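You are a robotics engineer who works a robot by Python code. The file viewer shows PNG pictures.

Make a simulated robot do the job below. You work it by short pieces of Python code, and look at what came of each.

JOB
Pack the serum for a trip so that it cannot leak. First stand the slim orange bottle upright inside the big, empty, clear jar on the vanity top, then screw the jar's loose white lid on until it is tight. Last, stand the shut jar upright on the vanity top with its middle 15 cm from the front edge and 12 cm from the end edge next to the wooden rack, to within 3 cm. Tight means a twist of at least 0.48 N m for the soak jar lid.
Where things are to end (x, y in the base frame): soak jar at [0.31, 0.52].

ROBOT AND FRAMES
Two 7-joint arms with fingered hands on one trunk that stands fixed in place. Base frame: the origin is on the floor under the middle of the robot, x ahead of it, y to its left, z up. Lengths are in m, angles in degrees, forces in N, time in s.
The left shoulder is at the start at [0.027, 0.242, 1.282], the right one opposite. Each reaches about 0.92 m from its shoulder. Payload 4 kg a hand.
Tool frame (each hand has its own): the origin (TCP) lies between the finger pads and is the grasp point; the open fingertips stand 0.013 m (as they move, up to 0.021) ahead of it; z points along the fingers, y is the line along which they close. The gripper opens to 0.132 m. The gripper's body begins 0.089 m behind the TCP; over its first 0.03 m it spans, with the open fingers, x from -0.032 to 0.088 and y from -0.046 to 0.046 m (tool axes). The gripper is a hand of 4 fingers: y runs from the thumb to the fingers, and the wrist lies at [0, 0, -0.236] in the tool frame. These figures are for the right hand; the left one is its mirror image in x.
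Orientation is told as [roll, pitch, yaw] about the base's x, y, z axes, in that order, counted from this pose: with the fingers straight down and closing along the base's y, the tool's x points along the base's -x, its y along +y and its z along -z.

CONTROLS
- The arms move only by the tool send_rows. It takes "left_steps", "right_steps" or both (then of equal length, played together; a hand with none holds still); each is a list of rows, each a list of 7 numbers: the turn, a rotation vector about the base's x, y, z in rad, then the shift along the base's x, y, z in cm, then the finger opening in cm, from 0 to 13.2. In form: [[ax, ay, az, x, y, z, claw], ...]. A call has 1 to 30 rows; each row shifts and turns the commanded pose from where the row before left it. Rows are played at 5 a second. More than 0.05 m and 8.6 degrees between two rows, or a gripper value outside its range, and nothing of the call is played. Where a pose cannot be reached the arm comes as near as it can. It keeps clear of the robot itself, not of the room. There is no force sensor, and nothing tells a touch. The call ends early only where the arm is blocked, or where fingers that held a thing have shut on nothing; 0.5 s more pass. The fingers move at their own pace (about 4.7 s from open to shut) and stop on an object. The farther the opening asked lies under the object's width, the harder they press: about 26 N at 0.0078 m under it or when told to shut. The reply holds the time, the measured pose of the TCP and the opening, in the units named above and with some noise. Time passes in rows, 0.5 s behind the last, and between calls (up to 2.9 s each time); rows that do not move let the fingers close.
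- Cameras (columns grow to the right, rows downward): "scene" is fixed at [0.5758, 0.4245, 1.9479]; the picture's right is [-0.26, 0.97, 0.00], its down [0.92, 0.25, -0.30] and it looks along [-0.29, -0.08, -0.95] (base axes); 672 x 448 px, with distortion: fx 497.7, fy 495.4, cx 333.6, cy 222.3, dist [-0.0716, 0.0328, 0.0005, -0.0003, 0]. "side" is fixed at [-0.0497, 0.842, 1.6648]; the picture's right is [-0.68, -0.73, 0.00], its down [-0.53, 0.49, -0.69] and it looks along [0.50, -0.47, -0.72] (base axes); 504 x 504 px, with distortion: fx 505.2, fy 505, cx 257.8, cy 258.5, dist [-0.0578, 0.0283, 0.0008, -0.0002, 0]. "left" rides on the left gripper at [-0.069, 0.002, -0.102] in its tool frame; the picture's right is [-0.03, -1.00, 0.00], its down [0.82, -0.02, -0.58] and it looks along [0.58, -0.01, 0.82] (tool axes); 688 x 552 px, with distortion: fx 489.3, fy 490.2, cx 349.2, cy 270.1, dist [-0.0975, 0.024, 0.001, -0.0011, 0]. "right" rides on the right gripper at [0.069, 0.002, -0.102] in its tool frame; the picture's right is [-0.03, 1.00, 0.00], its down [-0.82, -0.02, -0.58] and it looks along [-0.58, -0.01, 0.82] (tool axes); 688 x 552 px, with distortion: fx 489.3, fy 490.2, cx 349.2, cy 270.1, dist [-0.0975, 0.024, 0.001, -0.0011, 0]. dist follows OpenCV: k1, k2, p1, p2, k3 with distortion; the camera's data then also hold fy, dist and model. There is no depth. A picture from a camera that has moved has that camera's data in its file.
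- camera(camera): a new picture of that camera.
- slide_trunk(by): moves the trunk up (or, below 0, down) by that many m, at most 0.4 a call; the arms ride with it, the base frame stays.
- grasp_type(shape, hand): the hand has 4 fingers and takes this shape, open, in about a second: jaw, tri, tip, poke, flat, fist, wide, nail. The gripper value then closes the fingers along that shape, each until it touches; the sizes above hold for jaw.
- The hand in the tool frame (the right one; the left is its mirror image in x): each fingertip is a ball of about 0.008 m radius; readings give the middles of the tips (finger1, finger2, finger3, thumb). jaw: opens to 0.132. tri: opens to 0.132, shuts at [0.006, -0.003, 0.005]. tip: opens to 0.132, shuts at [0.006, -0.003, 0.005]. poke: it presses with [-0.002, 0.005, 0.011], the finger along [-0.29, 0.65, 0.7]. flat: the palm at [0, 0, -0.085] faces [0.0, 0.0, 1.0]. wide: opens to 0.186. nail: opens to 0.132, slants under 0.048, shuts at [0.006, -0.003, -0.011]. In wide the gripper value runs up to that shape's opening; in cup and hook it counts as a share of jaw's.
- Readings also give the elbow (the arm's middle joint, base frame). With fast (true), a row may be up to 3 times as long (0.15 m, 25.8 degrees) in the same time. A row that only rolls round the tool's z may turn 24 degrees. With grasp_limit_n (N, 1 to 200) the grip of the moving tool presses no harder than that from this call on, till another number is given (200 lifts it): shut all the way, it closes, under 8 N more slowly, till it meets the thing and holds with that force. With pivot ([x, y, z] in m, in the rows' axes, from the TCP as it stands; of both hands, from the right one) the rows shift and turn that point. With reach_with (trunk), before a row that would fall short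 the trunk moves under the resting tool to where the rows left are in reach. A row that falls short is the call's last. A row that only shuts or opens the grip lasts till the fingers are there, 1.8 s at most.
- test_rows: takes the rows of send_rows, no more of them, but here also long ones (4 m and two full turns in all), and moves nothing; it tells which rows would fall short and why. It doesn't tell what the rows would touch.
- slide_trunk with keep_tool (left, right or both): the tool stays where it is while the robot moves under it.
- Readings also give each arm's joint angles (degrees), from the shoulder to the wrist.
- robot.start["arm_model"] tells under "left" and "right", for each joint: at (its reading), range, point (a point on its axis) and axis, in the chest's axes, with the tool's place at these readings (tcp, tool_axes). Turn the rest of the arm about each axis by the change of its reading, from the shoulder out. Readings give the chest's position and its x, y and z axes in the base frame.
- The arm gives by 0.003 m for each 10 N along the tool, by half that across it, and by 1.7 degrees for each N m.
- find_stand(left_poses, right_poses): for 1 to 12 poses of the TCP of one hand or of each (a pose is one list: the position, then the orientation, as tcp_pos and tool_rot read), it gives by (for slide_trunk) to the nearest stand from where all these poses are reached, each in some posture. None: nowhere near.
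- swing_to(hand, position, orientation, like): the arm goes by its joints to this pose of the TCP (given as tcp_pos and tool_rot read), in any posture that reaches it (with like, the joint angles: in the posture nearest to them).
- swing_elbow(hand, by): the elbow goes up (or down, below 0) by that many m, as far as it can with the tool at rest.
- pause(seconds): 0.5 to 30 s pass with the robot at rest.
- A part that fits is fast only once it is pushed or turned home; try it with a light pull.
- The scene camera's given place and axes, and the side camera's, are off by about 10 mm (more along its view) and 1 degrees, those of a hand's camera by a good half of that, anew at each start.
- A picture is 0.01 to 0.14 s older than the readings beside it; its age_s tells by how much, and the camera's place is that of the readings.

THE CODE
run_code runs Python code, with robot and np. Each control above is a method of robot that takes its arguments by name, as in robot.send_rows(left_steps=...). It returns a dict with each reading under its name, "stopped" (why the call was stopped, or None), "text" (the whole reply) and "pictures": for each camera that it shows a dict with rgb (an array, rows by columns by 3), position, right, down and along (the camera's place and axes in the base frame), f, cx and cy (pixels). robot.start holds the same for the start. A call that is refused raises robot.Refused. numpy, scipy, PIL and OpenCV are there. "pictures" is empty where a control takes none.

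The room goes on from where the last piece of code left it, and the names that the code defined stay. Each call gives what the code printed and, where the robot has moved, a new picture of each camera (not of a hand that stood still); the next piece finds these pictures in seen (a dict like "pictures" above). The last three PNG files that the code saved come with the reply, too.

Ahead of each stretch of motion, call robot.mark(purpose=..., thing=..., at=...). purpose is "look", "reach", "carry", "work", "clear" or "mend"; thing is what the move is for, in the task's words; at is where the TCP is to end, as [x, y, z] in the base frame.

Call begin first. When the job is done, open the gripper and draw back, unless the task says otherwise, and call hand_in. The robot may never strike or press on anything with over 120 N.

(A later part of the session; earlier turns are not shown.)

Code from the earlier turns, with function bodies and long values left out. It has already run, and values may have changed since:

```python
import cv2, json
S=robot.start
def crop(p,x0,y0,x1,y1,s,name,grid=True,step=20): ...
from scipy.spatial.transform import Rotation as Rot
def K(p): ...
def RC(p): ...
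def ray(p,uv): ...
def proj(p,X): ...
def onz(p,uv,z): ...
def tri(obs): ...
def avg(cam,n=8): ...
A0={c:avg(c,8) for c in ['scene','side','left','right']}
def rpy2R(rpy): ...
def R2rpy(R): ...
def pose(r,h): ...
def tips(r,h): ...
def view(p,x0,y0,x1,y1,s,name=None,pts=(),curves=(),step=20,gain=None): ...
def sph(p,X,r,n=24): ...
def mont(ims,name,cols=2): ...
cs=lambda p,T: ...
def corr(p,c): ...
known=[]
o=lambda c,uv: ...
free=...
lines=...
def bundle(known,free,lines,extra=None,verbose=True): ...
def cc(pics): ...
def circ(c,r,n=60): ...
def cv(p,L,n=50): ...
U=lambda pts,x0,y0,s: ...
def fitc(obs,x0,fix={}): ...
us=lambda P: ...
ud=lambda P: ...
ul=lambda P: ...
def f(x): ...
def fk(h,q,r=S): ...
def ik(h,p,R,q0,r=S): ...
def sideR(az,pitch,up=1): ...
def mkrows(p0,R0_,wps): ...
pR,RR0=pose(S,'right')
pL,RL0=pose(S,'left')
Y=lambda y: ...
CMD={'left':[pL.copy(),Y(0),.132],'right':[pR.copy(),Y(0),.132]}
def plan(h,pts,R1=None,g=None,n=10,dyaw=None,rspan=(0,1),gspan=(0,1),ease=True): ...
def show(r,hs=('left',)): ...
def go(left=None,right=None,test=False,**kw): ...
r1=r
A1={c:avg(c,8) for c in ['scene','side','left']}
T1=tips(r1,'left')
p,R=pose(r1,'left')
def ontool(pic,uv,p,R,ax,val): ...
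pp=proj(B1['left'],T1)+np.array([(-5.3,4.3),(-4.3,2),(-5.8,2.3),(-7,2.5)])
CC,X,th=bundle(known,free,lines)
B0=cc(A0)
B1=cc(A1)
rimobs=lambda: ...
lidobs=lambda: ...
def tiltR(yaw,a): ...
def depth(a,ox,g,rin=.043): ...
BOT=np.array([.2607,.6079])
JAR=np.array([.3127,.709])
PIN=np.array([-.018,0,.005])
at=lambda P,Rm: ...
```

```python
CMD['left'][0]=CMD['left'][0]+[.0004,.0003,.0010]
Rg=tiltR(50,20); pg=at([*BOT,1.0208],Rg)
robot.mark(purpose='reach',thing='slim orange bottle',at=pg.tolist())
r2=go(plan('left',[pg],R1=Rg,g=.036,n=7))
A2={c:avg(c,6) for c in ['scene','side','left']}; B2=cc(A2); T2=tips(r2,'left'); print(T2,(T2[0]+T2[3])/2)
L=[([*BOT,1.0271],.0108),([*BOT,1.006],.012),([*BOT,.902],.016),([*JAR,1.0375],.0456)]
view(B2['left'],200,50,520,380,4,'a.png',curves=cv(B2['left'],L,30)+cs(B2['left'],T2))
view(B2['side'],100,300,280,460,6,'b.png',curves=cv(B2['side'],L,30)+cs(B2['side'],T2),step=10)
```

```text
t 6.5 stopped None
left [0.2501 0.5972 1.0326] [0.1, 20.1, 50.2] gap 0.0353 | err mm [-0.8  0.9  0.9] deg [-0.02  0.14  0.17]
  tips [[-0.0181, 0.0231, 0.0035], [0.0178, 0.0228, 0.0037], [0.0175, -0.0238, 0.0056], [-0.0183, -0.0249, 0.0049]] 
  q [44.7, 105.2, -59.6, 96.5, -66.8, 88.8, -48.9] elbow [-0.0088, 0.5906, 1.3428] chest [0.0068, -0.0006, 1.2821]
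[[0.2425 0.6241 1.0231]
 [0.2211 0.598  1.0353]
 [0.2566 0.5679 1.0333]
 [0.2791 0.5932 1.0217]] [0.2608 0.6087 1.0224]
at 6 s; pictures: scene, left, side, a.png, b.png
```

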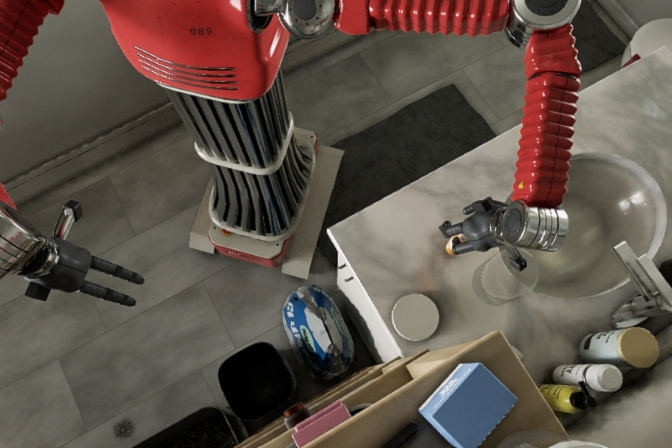

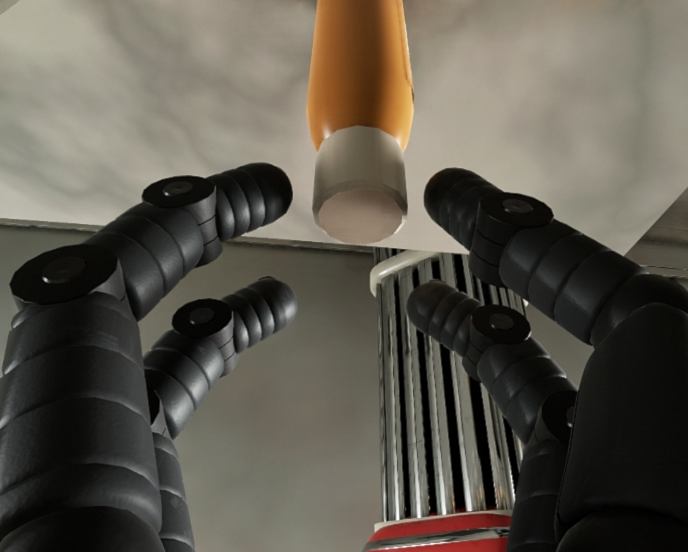

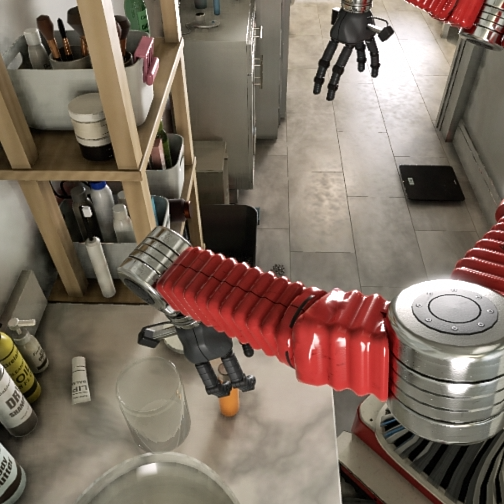

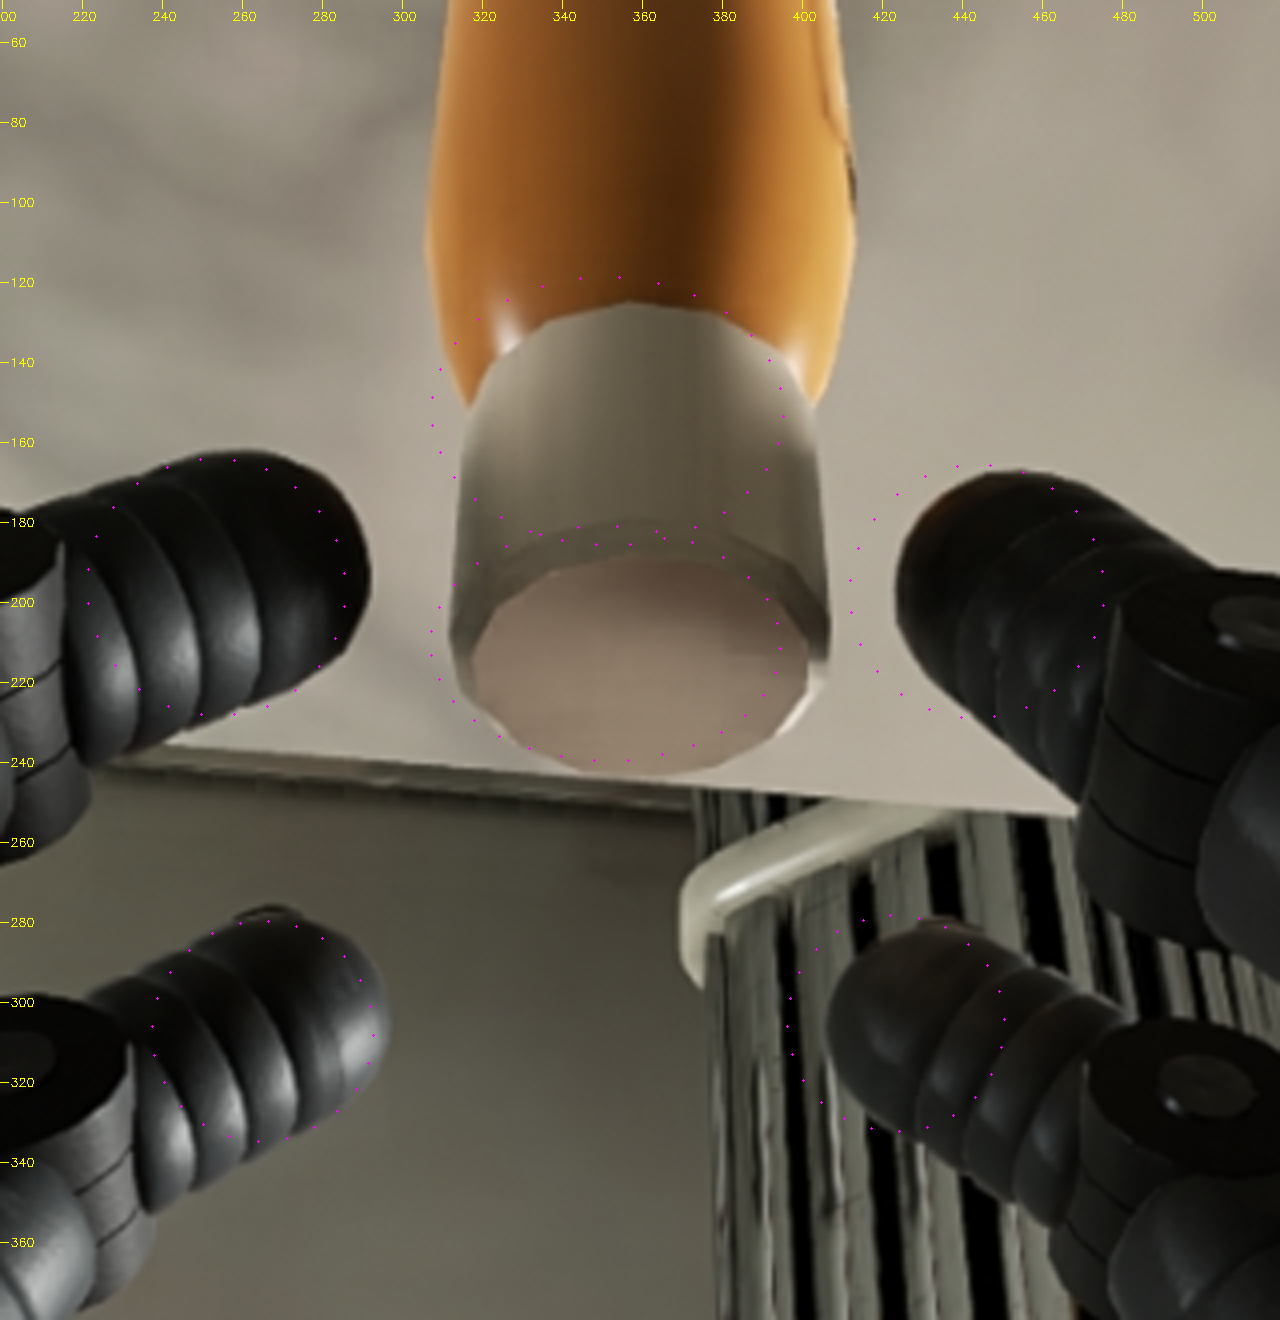

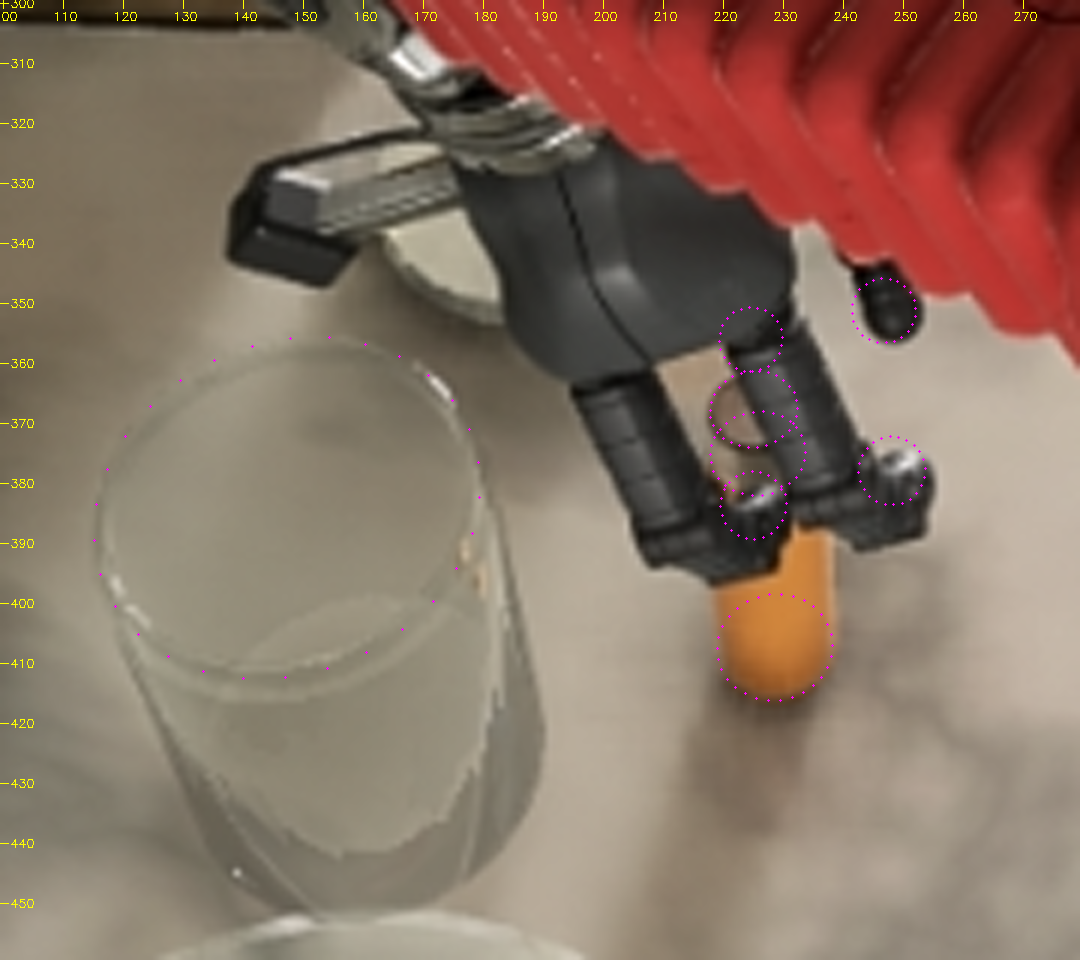

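```python
def mount(pic,r,h):
    p,R=pose(r,h); return R.T@(pic['position']-p),RC(pic)@R
for A,r_ in((A0,S),(A1,r1),(A2,r2)):
    m=mount(A['left'],r_,'left'); print(m[0],np.degrees(Rot.from_matrix(m[1]@mount(A0['left'],S,'left')[1].T).as_rotvec()))
for i in range(3):
    rr=robot.camera(camera='left'); q=rr['pictures']['left']; print(q['position'],q['along'],q['right'])
print(rr.keys())
print(tri([(B2['left'],(359.5,215)),(B1['left'],(359.0,181.2)),(B0['left'],(144.3,253)),(B0['scene'],(466.7,232)),(B0['side'],(225.5,367))]))
```

```text
[-0.07    0.0015 -0.0999] [0. 0. 0.]
[-0.0689  0.0035 -0.1006] [-0.1098 -0.1946  0.0274]
[-0.0688  0.001  -0.0998] [-0.2208 -0.1977 -0.0408]
[0.3128 0.6737 1.1027] [-0.515  -0.6405 -0.5697] [ 0.7828 -0.6222 -0.0081]
[0.3128 0.6737 1.1027] [-0.515  -0.6405 -0.5697] [ 0.7828 -0.6222 -0.0081]
[0.3128 0.6737 1.1027] [-0.515  -0.6405 -0.5697] [ 0.7828 -0.6222 -0.0081]
dict_keys(['stopped', 'text', 'taken', 'pictures'])
(array([0.2612, 0.6074, 1.0279]), [array([-5.9,  0.3]), array([2.2, 1.4]), array([0.2, 0.2]), array([-0.3,  0.3]), array([-0.3, -0. ])])
at 6 s; pictures: none, as the robot has not moved
```

```python
MNT={'left':(np.array([-.069,.002,-.100]),mount(A0['left'],S,'left')[1]),'right':mount(A0['right'],S,'right')}
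def tie(A,r):
    for h in('left','right'):
        if h in A:
            p,R=pose(r,h); A[h]['position']=p+R@MNT[h][0]; A[h]['right'],A[h]['down'],A[h]['along']=MNT[h][1]@R.T
    return A
tie(A0,S);tie(A1,r1);tie(A2,r2)
free['cap'].append(('left',A2['left'],(359.5,214.5)))
lines['front']+=[('left',A2['left'],(245,235.8)),('left',A2['left'],(460,252.6))]
CC,X,th=bundle(known,free,lines)
B0=cc(A0);B1=cc(A1);B2=cc(A2)
print('rim',fitc(rimobs(),[.317,.706,1.03,.046])[0]);print('lid',fitc(lidobs(),[.428,.56,.91,.049])[0])
p,R=pose(r2,'left');print('pinch point',p+R@PIN,'cap',X['cap'], Y(50).T@(X['cap']-p-R@PIN))
def look(r,cams=('scene','side','left'),n=6):
    A=tie({c:avg(c,n) for c in cams},r); return A,cc(A)
```

```text
k scene [-0.  -0.4]; k scene [-0.6  0.7]; k scene [0.1 0.6]; k scene [ 0.4 -0.3]; k scene [-0.   0.2]; k scene [-0.2 -0.7]; k side [1.3 0.2]; k side [ 0.5 -0.6]; k side [-0.5 -0.5]; k side [-0.1 -0.7]; k side [-0.  -0.4]; k side [-0.4 -0.4]; k left [ 0.5 -0.1]; k left [ 1.6 -2.7]; k left [ 0.1 -1.7]; k left [-1.4  0.2]; k right [-0.8 -1.7]; k right [-0.  -3.7]; k right [ 0.4 -0.5]; k right [-0.2  3.2]; k left [-0.8 -0.7]; k left [-0.4  0.3]; k left [0.2 0.1]; k left [-0.1  0.5]; 
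 cap [0.2612 0.6085 1.0287] [ 0.2  0.3 -0.5  0.6 -0.2 -0.2 -0.8  0.6  0.7 -0.2]
 lid [0.4283 0.5608 0.9122] [-0.2 -0.2 -0.2  0. ]
 jar [0.3175 0.7068 1.0277] [ 0.5  0.5  0.6 -0. ]
 corner [0.2897 0.3343 0.9018] [ 0.3 -0.3  0.4  0.2]
 o+ [0.2799 0.2406 0.0827] [-0.3 -0.2 -0.2  0. ]
 o- [ 0.2798 -0.2406  0.0827] [-0.1  0.  -0.  -0.1]
 i+ [0.2795 0.1373 0.0829] [-0.1  0.1 -0.   0.1]
 i- [ 0.2795 -0.1373  0.0829] [-0.1  0.  -0.  -0. ]
 s+ [0.2111 0.1185 0.2352] [ 0.1 -0.1  0.   0. ]
 s- [ 0.211  -0.1186  0.2352] [ 0.3  0.1  0.1 -0.1]
 r1 [0.5138 0.5482 1.2196] [-0.3  0.1 -0.  -0.1]
 r2 [0.514  0.5478 0.9078] [-0.3 -0.4 -0.7  0.5]
 r3 [0.8559 0.2003 0.899 ] [1.3 1.3 0.2 0.7]
 lit [ 0.9933 -0.2702  0.0036] [ 0.   0.6 -0.1 -0.4]
 front scene 0.001
 front scene 0.0001
 front side -0.0019
 front side -0.0017
 front left 0.0009
 front left 0.0006
 front left -0.0003
 front left -0.0015
 front left -0.0011
 end side -0.0016
 end side 0.001
 end scene 0.0019
 end left -0.0005
th 44.851124491061455
scene [-0.6368 -0.1093 -0.2813] [ 0.003   0.0015 -0.0048]
side [-0.068   0.46    0.4529] [ 0.0027 -0.0027 -0.0166]
left [ 0.258   0.0858 -0.0508] [-0.0007  0.0005 -0.0092]
right [-0.6507  0.1633 -0.0199] [-0.0068 -0.0023  0.0082]
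rim [0.313  0.7086 1.0386 0.0456]
lid [0.4285 0.5611 0.9134 0.049 ]
pinch point [0.2598 0.6089 1.0217] cap [0.2612 0.6085 1.0287] [-0.0006 -0.0013 -0.007 ]
at 6 s; pictures: none, as the robot has not moved
```

```python
def grip(h,gs): return [(CMD[h][0],CMD[h][1],g) for g in gs]
r3=go(grip('left',[.015,.015]),grasp_limit_n=10)
A3,B3=look(r3); T3=tips(r3,'left')
BOT=X['cap'][:2].copy();JAR=np.array([.313,.7088]);LID=np.array([.4285,.5611])
L=[([*BOT,1.0287],.0105),([*BOT,1.007],.012),([*BOT,.902],.016),([*JAR,1.0386],.0456)]
view(B3['left'],200,0,520,380,3,'a.png',curves=cv(B3['left'],L,30)+cs(B3['left'],T3))
```

```text
t 7.8 stopped None
left [0.2509 0.5967 1.0315] [0.1, 20.0, 50.2] gap 0.0172 | err mm [-0.   0.4 -0.2] deg [0.06 0.07 0.17]
  tips [[-0.0176, 0.0167, 0.0045], [0.0179, 0.0058, 0.0013], [0.0186, -0.0071, 0.0017], [-0.0185, -0.017, 0.0048]] 
  q [44.7, 105.2, -59.6, 96.4, -66.9, 88.7, -48.8] elbow [-0.0088, 0.5906, 1.3428] chest [0.0067, -0.0006, 1.2821]
at 8 s; pictures: scene, left, side, a.png
```

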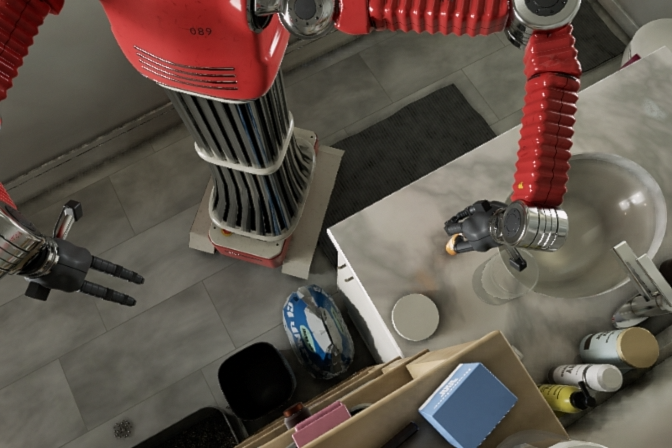

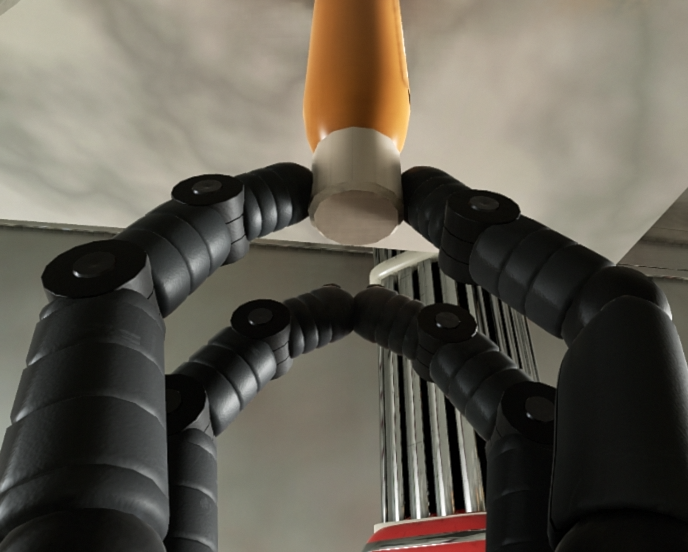

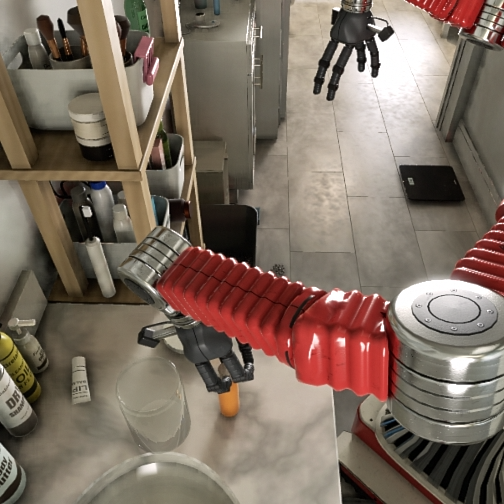

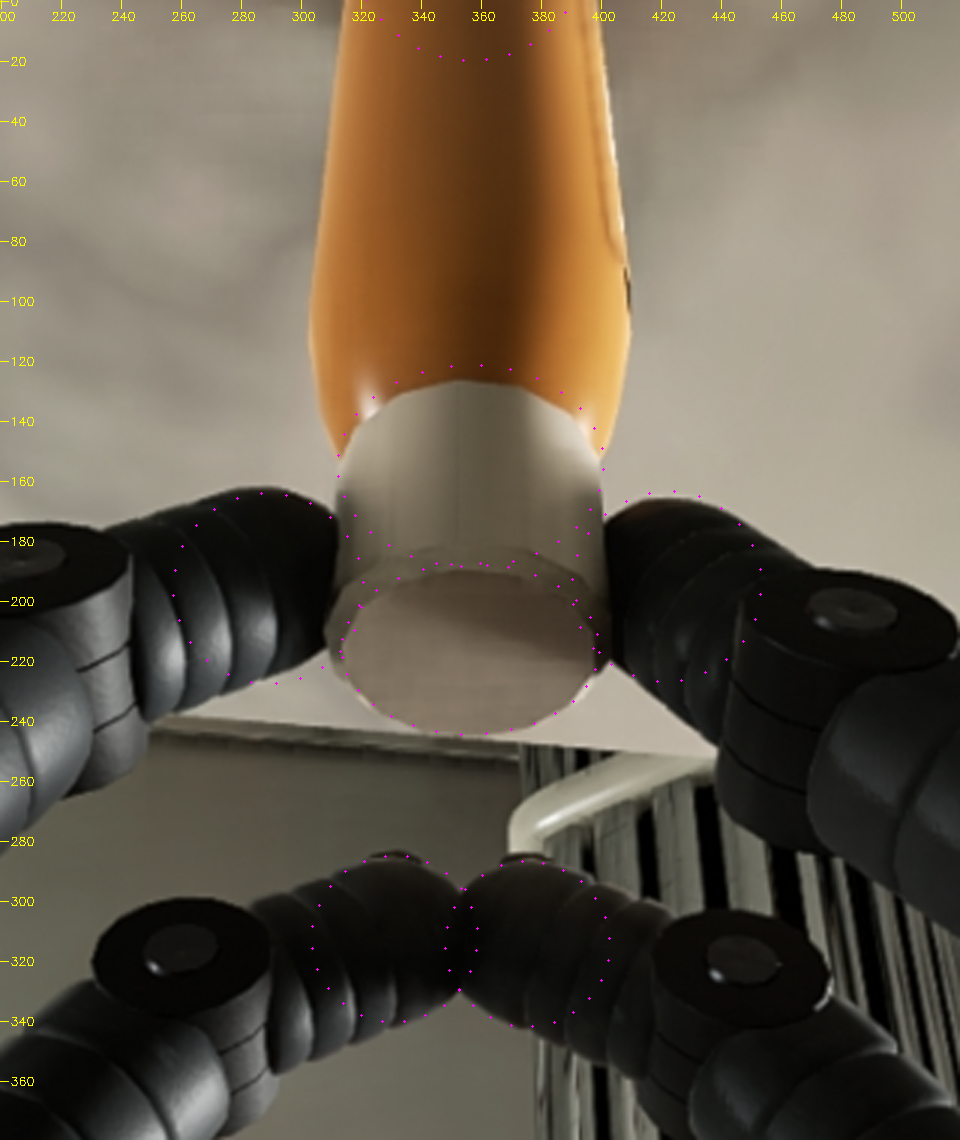

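```python
YJ=100; Rj=tiltR(YJ,20); PB=np.r_[JAR,0]+Rot.from_euler('z',YJ,degrees=True).apply([.005,0,0])
robot.mark(purpose='carry',thing='slim orange bottle',at=at([*PB[:2],1.027],Rj).tolist())
r4=go(plan('left',[CMD['left'][0]+[0,0,.02]],n=4))
A4,B4=look(r4); T4=tips(r4,'left')
L=[([*BOT,1.0487],.0105),([*BOT,1.027],.012),([*BOT,.922],.016),([*JAR,1.0386],.0456)]
mont([view(B4['left'],200,0,520,320,3,curves=cv(B4['left'],L,30)+cs(B4['left'],T4)),view(B4['side'],140,300,300,460,6,curves=cv(B4['side'],L,30))],'a.png')
```

```text
t 8.9 stopped None
left [0.2497 0.5964 1.0523] [0.0, 20.0, 50.2] gap 0.0173 | err mm [-1.2  0.1  0.6] deg [-0.   0.   0.2]
  tips [[-0.0176, 0.0167, 0.0045], [0.0179, 0.0058, 0.0013], [0.0186, -0.0068, 0.0014], [-0.0185, -0.017, 0.0048]] 
  q [45.3, 106.1, -57.3, 96.8, -66.2, 91.4, -48.2] elbow [-0.0125, 0.5914, 1.3477] chest [0.0067, -0.0006, 1.2821]
at 9 s; pictures: scene, left, side, a.png
```

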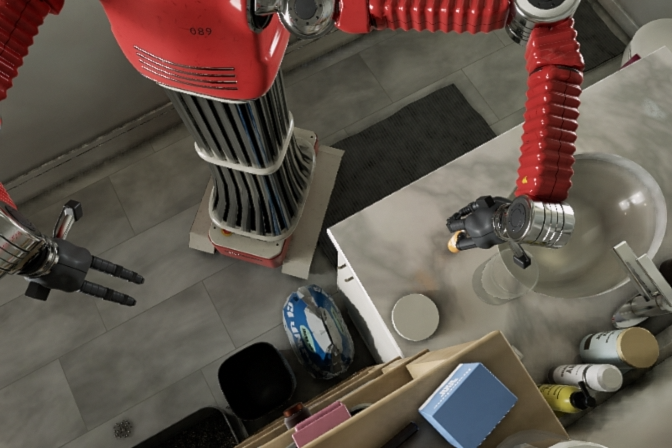

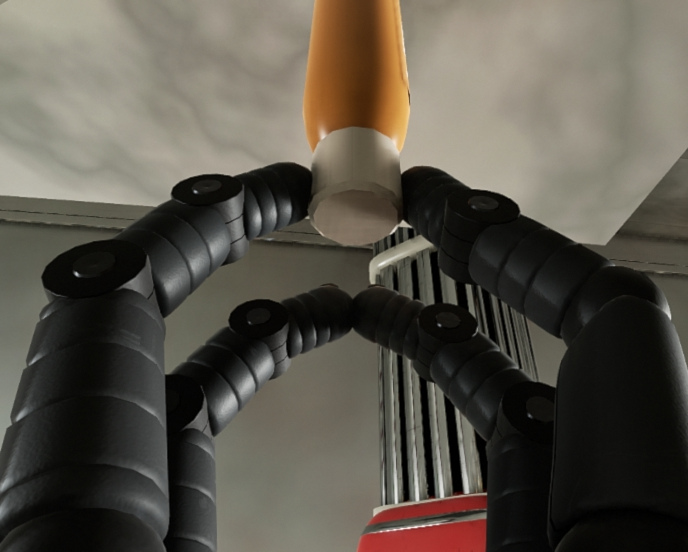

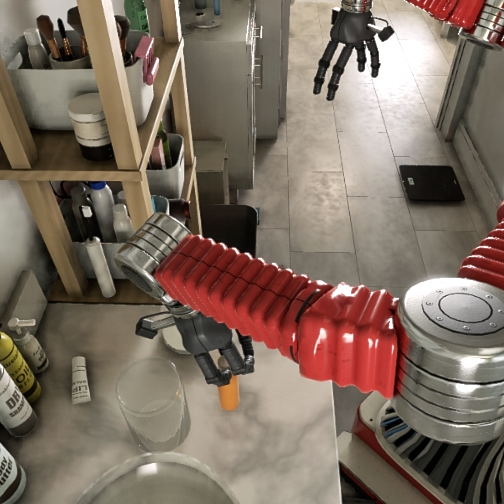

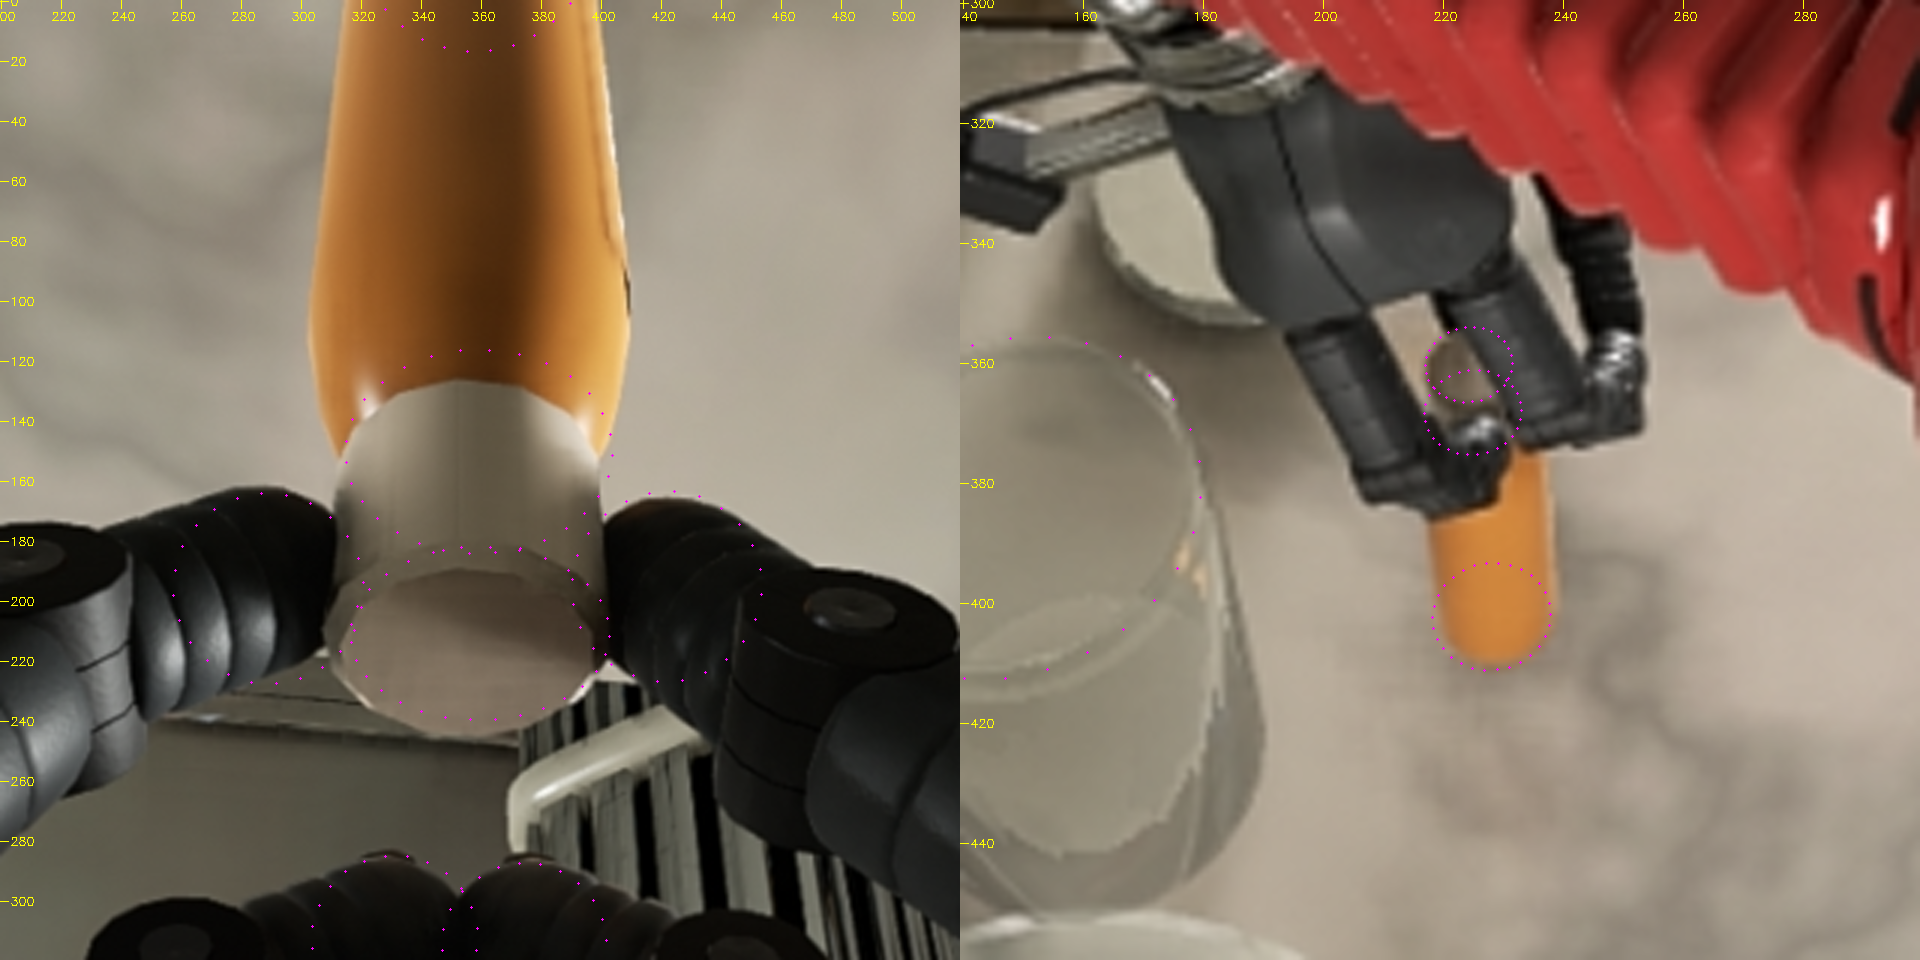

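```python
def planp(h,off,pts,**kw):
    sv=CMD[h][0]; CMD[h][0]=sv+CMD[h][1]@off
    try: W=plan(h,pts,**kw)
    finally: CMD[h][0]=sv
    return [(p-R@off,R,g) for p,R,g in W]
d=PB[:2]-BOT
W=planp('left',PIN,[[*(BOT+.06*d),1.12],[*(BOT+.25*d),1.175],[*(BOT+.6*d),1.19],[*(BOT+.94*d),1.178],[*PB[:2],1.15],[*PB[:2],1.075]],dyaw=50,rspan=(0,.7),n=30)
for p,R,g in W:
    q=p+R@PIN; print(np.round(np.linalg.norm(q[:2]-JAR),3),np.round(q[2]-.12-1.0386,3),end=' | ')
if go(W,test=True):
    r5=go(W)
    A5,B5=look(r5); T5=tips(r5,'left')
    L=[([*PB[:2],.956],.016),([*JAR,1.0386],.0456),([*JAR,.903],.048)]
    view(B5['left'],100,0,600,330,3,'a.png',curves=cv(B5['left'],L,60));view(B5['side'],80,300,240,470,6,'b.png',curves=cv(B5['side'],L,30))
```

```text
0.114 -0.117 | 0.114 -0.113 | 0.114 -0.108 | 0.113 -0.101 | 0.113 -0.093 | 0.112 -0.083 | 0.111 -0.072 | 0.109 -0.06 | 0.107 -0.047 | 0.105 -0.033 | 0.101 -0.017 | 0.095 -0.001 | 0.088 0.012 | 0.078 0.021 | 0.062 0.028 | 0.045 0.031 | 0.028 0.03 | 0.011 0.024 | 0.003 0.017 | 0.004 0.002 | 0.005 -0.013 | 0.005 -0.026 | 0.005 -0.038 | 0.005 -0.049 | 0.005 -0.059 | 0.005 -0.067 | 0.005 -0.074 | 0.005 -0.079 | 0.005 -0.083 | 0.005 -0.084 | every row is in reach
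left fingertips at the last pose, as now bent (base frame): [[0.295, 0.711, 1.075], [0.311, 0.681, 1.091], [0.324, 0.684, 1.091], [0.328, 0.717, 1.075]]
t 15.2 stopped None
left [0.3153 0.6981 1.0851] [0.1, 20.2, 100.1] gap 0.0153 | err mm [ 0.5 -0.7 -0.8] deg [-0.21  0.06  0.07]
  tips [[-0.018, 0.0158, 0.0066], [0.0186, 0.0149, 0.0049], [0.0176, -0.015, 0.0049], [-0.0188, -0.0159, 0.0044]] 
  q [20.0, 101.9, -32.4, 66.5, -55.4, 89.8, -21.0] elbow [0.0308, 0.5908, 1.3432] chest [0.0067, -0.0006, 1.2822]
at 15 s; pictures: scene, left, side, a.png, b.png
```

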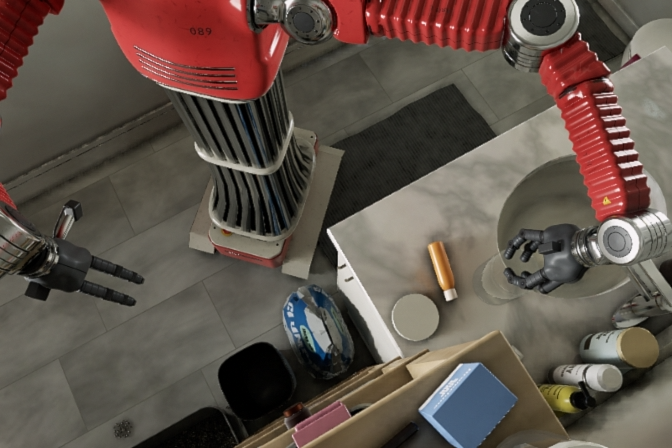

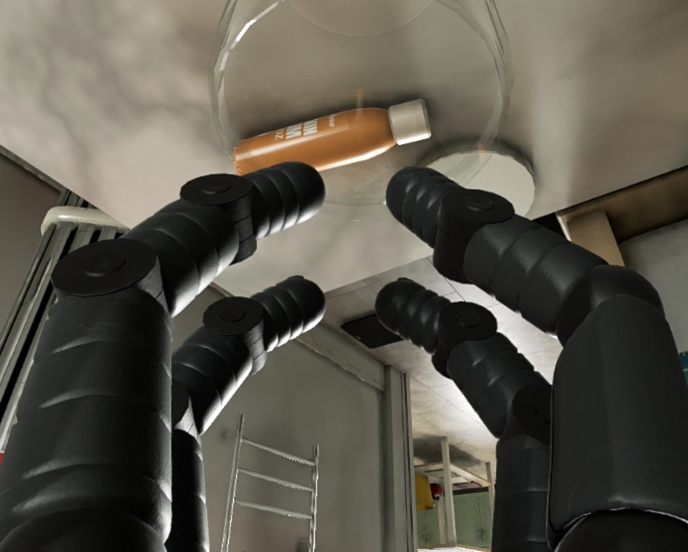

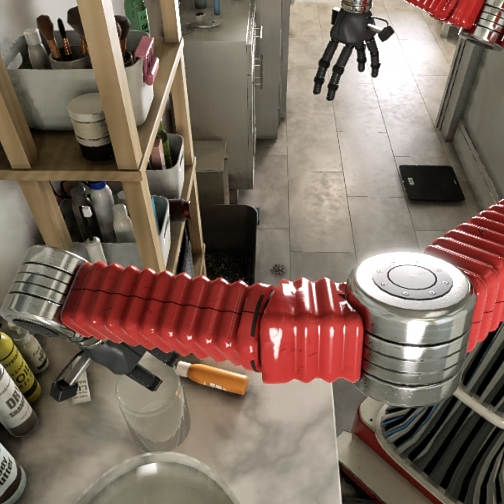

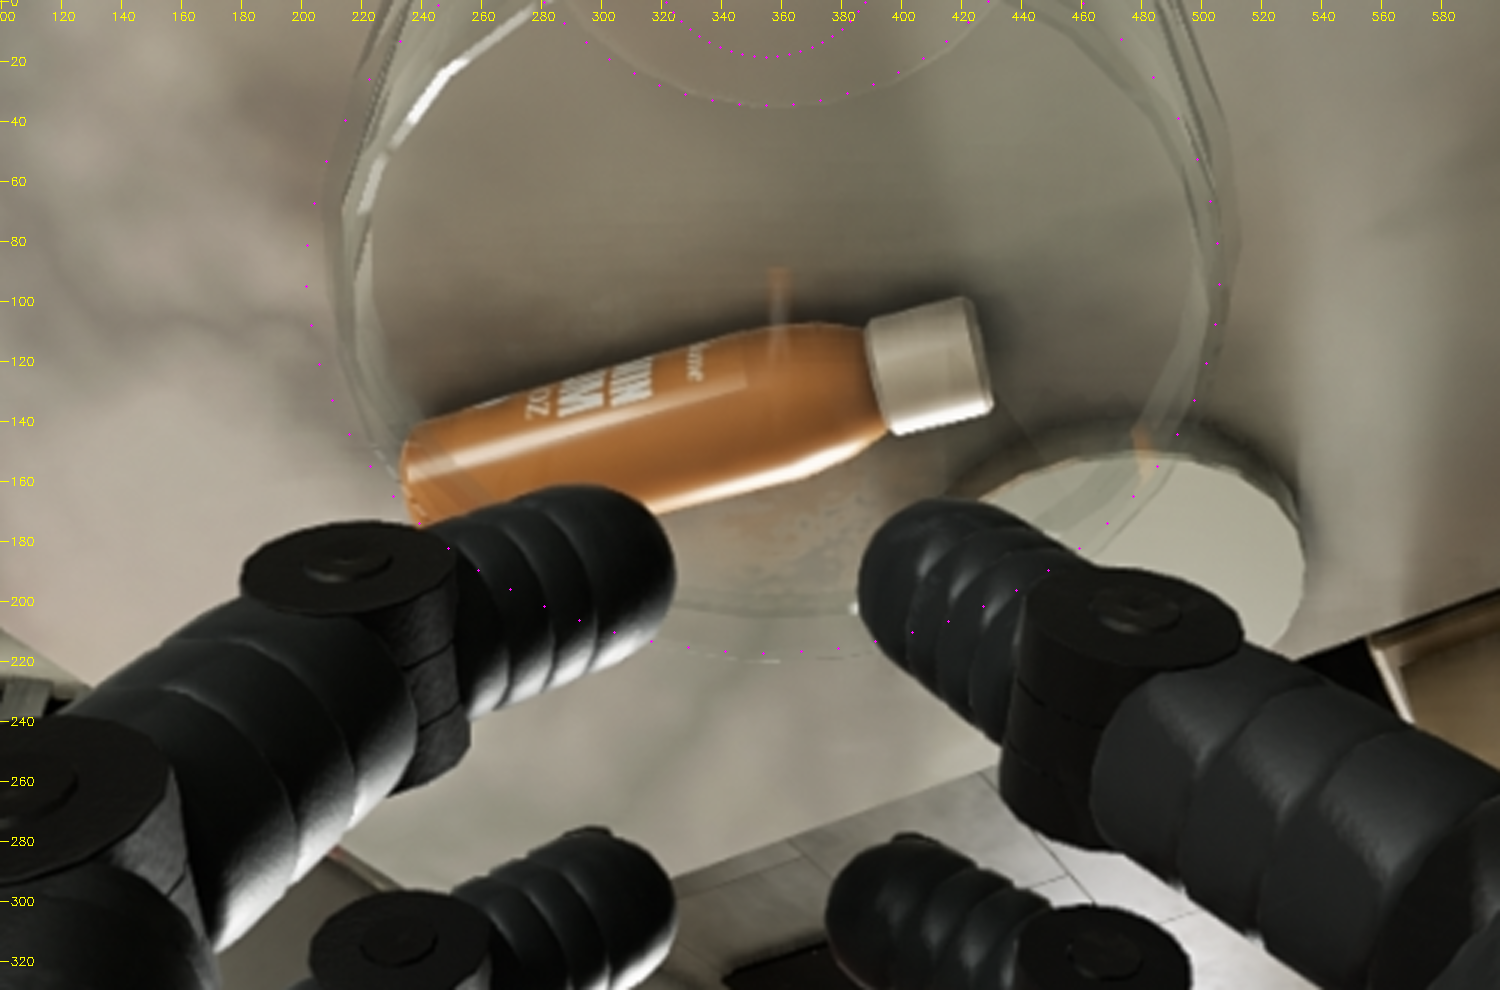

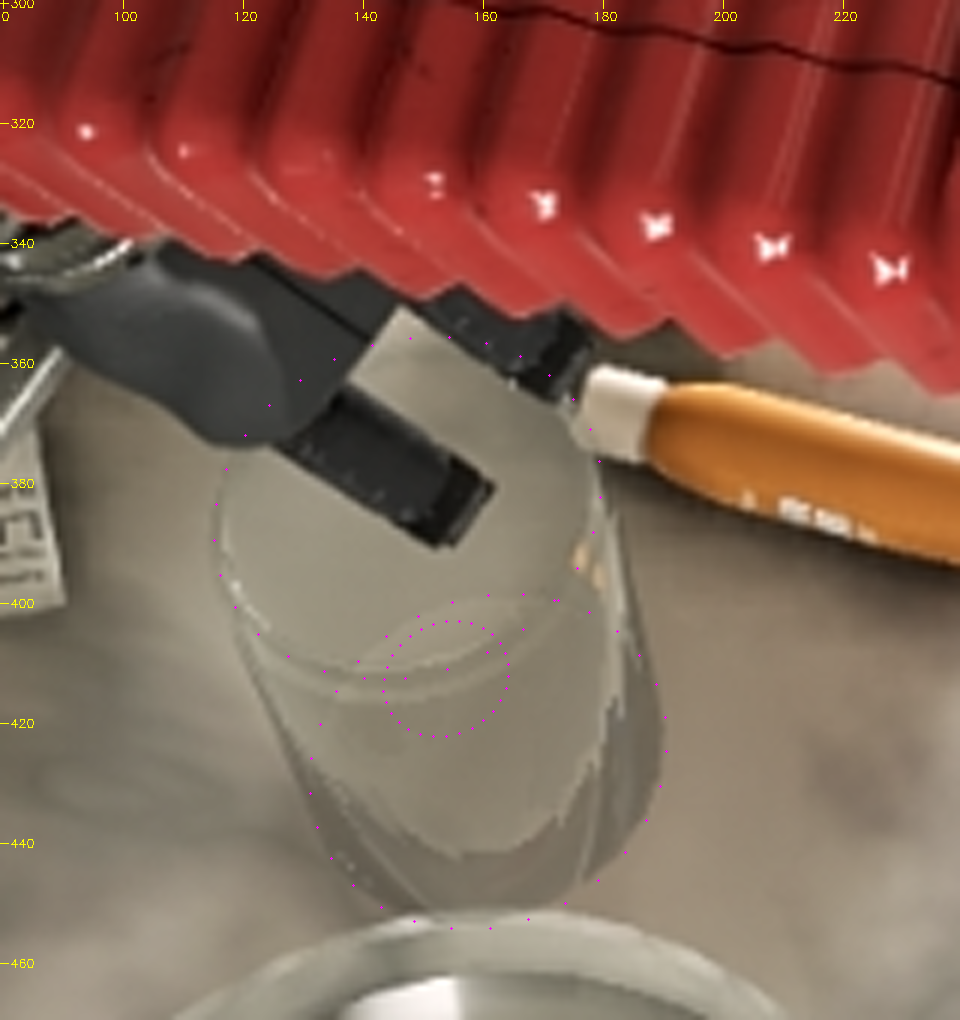

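```python
print(r3['text'][-700:]);print(r4['text'][-500:]);print(r5['text'][-500:])
def ecc(a,b,box,mode=cv2.MOTION_TRANSLATION):
    x0,y0,x1,y1=box; g=lambda p:cv2.cvtColor(p['rgb'],cv2.COLOR_RGB2GRAY).astype(np.float32)[y0:y1,x0:x1]
    return cv2.findTransformECC(g(a),g(b),np.eye(2,3,dtype=np.float32),mode,(3,100,1e-6),None,3)
for n,box in[('cap low edge',(320,115,395,160)),('cap top',(320,180,392,225)),('f1',(170,165,250,215)),('th',(440,185,530,235))]: print(n,ecc(A3['left'],A4['left'],box)[1][:,2])
mont([view(A['left'],270,110,450,260,5) for A in(A2,A3,A4,A5)],'a.png')
view(B5['scene'],380,215,550,350,8,'b.png',step=10,curves=cv(B5['scene'],[([*LID,.9134],.049),([*JAR,.904],.048)]))
view(B5['side'],160,340,270,420,10,'c.png',step=10)
```

```text
0.0048]]
left_joint angles: [44.7, 105.2, -59.6, 96.4, -66.9, 88.7, -48.8]
left_elbow: [-0.0088, 0.5906, 1.3428]
right_tcp_pos: [0.5436, 0.0143, 1.1716]
right_tool_rot: [0.0, 0.1, 0.1]
right_finger_gap: 0.1319
right_shape: jaw
right_fingertips: [[0.0178, 0.0742, 0.0051], [-0.0178, 0.0739, 0.0049], [-0.0179, -0.0735, 0.0048], [0.0182, -0.0738, 0.005]]
right_joint angles: [88.1, 3.8, -61.6, 70.8, 76.7, -115.2, -26.8]
right_elbow: [0.3792, -0.2401, 1.2765]
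left joints allow a turn about the tool's z of: [120.0, -270.0]
trunk travel left (down, up): [-0.508, 0.247]
chest position: [0.0067, -0.0006, 1.2821]
chest axes: [[0.9997, -0.0001, -0.0258], [0.0001, 1.0, -0.0001], [0.0258, 0.0001, 0.9997]]
nger_gap: 0.1319
right_shape: jaw
right_fingertips: [[0.0178, 0.0742, 0.0051], [-0.0178, 0.0739, 0.0049], [-0.0179, -0.0735, 0.0048], [0.0182, -0.0738, 0.005]]
right_joint angles: [88.1, 3.8, -61.6, 70.8, 76.7, -115.2, -26.8]
right_elbow: [0.3792, -0.2401, 1.2765]
left joints allow a turn about the tool's z of: [120.0, -270.0]
trunk travel left (down, up): [-0.508, 0.247]
chest position: [0.0067, -0.0006, 1.2821]
chest axes: [[0.9997, 0.0, -0.0258], [0.0, 1.0, -0.0001], [0.0258, 0.0001, 0.9997]]
ight_finger_gap: 0.1319
right_shape: jaw
right_fingertips: [[0.0178, 0.0742, 0.0051], [-0.0178, 0.0739, 0.0049], [-0.0179, -0.0735, 0.0048], [0.0182, -0.0738, 0.005]]
right_joint angles: [88.1, 3.8, -61.6, 70.8, 76.7, -115.2, -26.8]
right_elbow: [0.3792, -0.2401, 1.2765]
left joints allow a turn about the tool's z of: [150.0, -250.0]
trunk travel left (down, up): [-0.508, 0.247]
chest position: [0.0067, -0.0006, 1.2822]
chest axes: [[0.9997, 0.0, -0.0257], [0.0, 1.0, 0.0], [0.0257, 0.0, 0.9997]]
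cap low edge [-0.0787 -0.2515]
cap top [-0.536  -0.1425]
f1 [-0.302  -0.0514]
th [-0.187  -0.0988]
at 15 s; pictures: a.png, b.png, c.png
```

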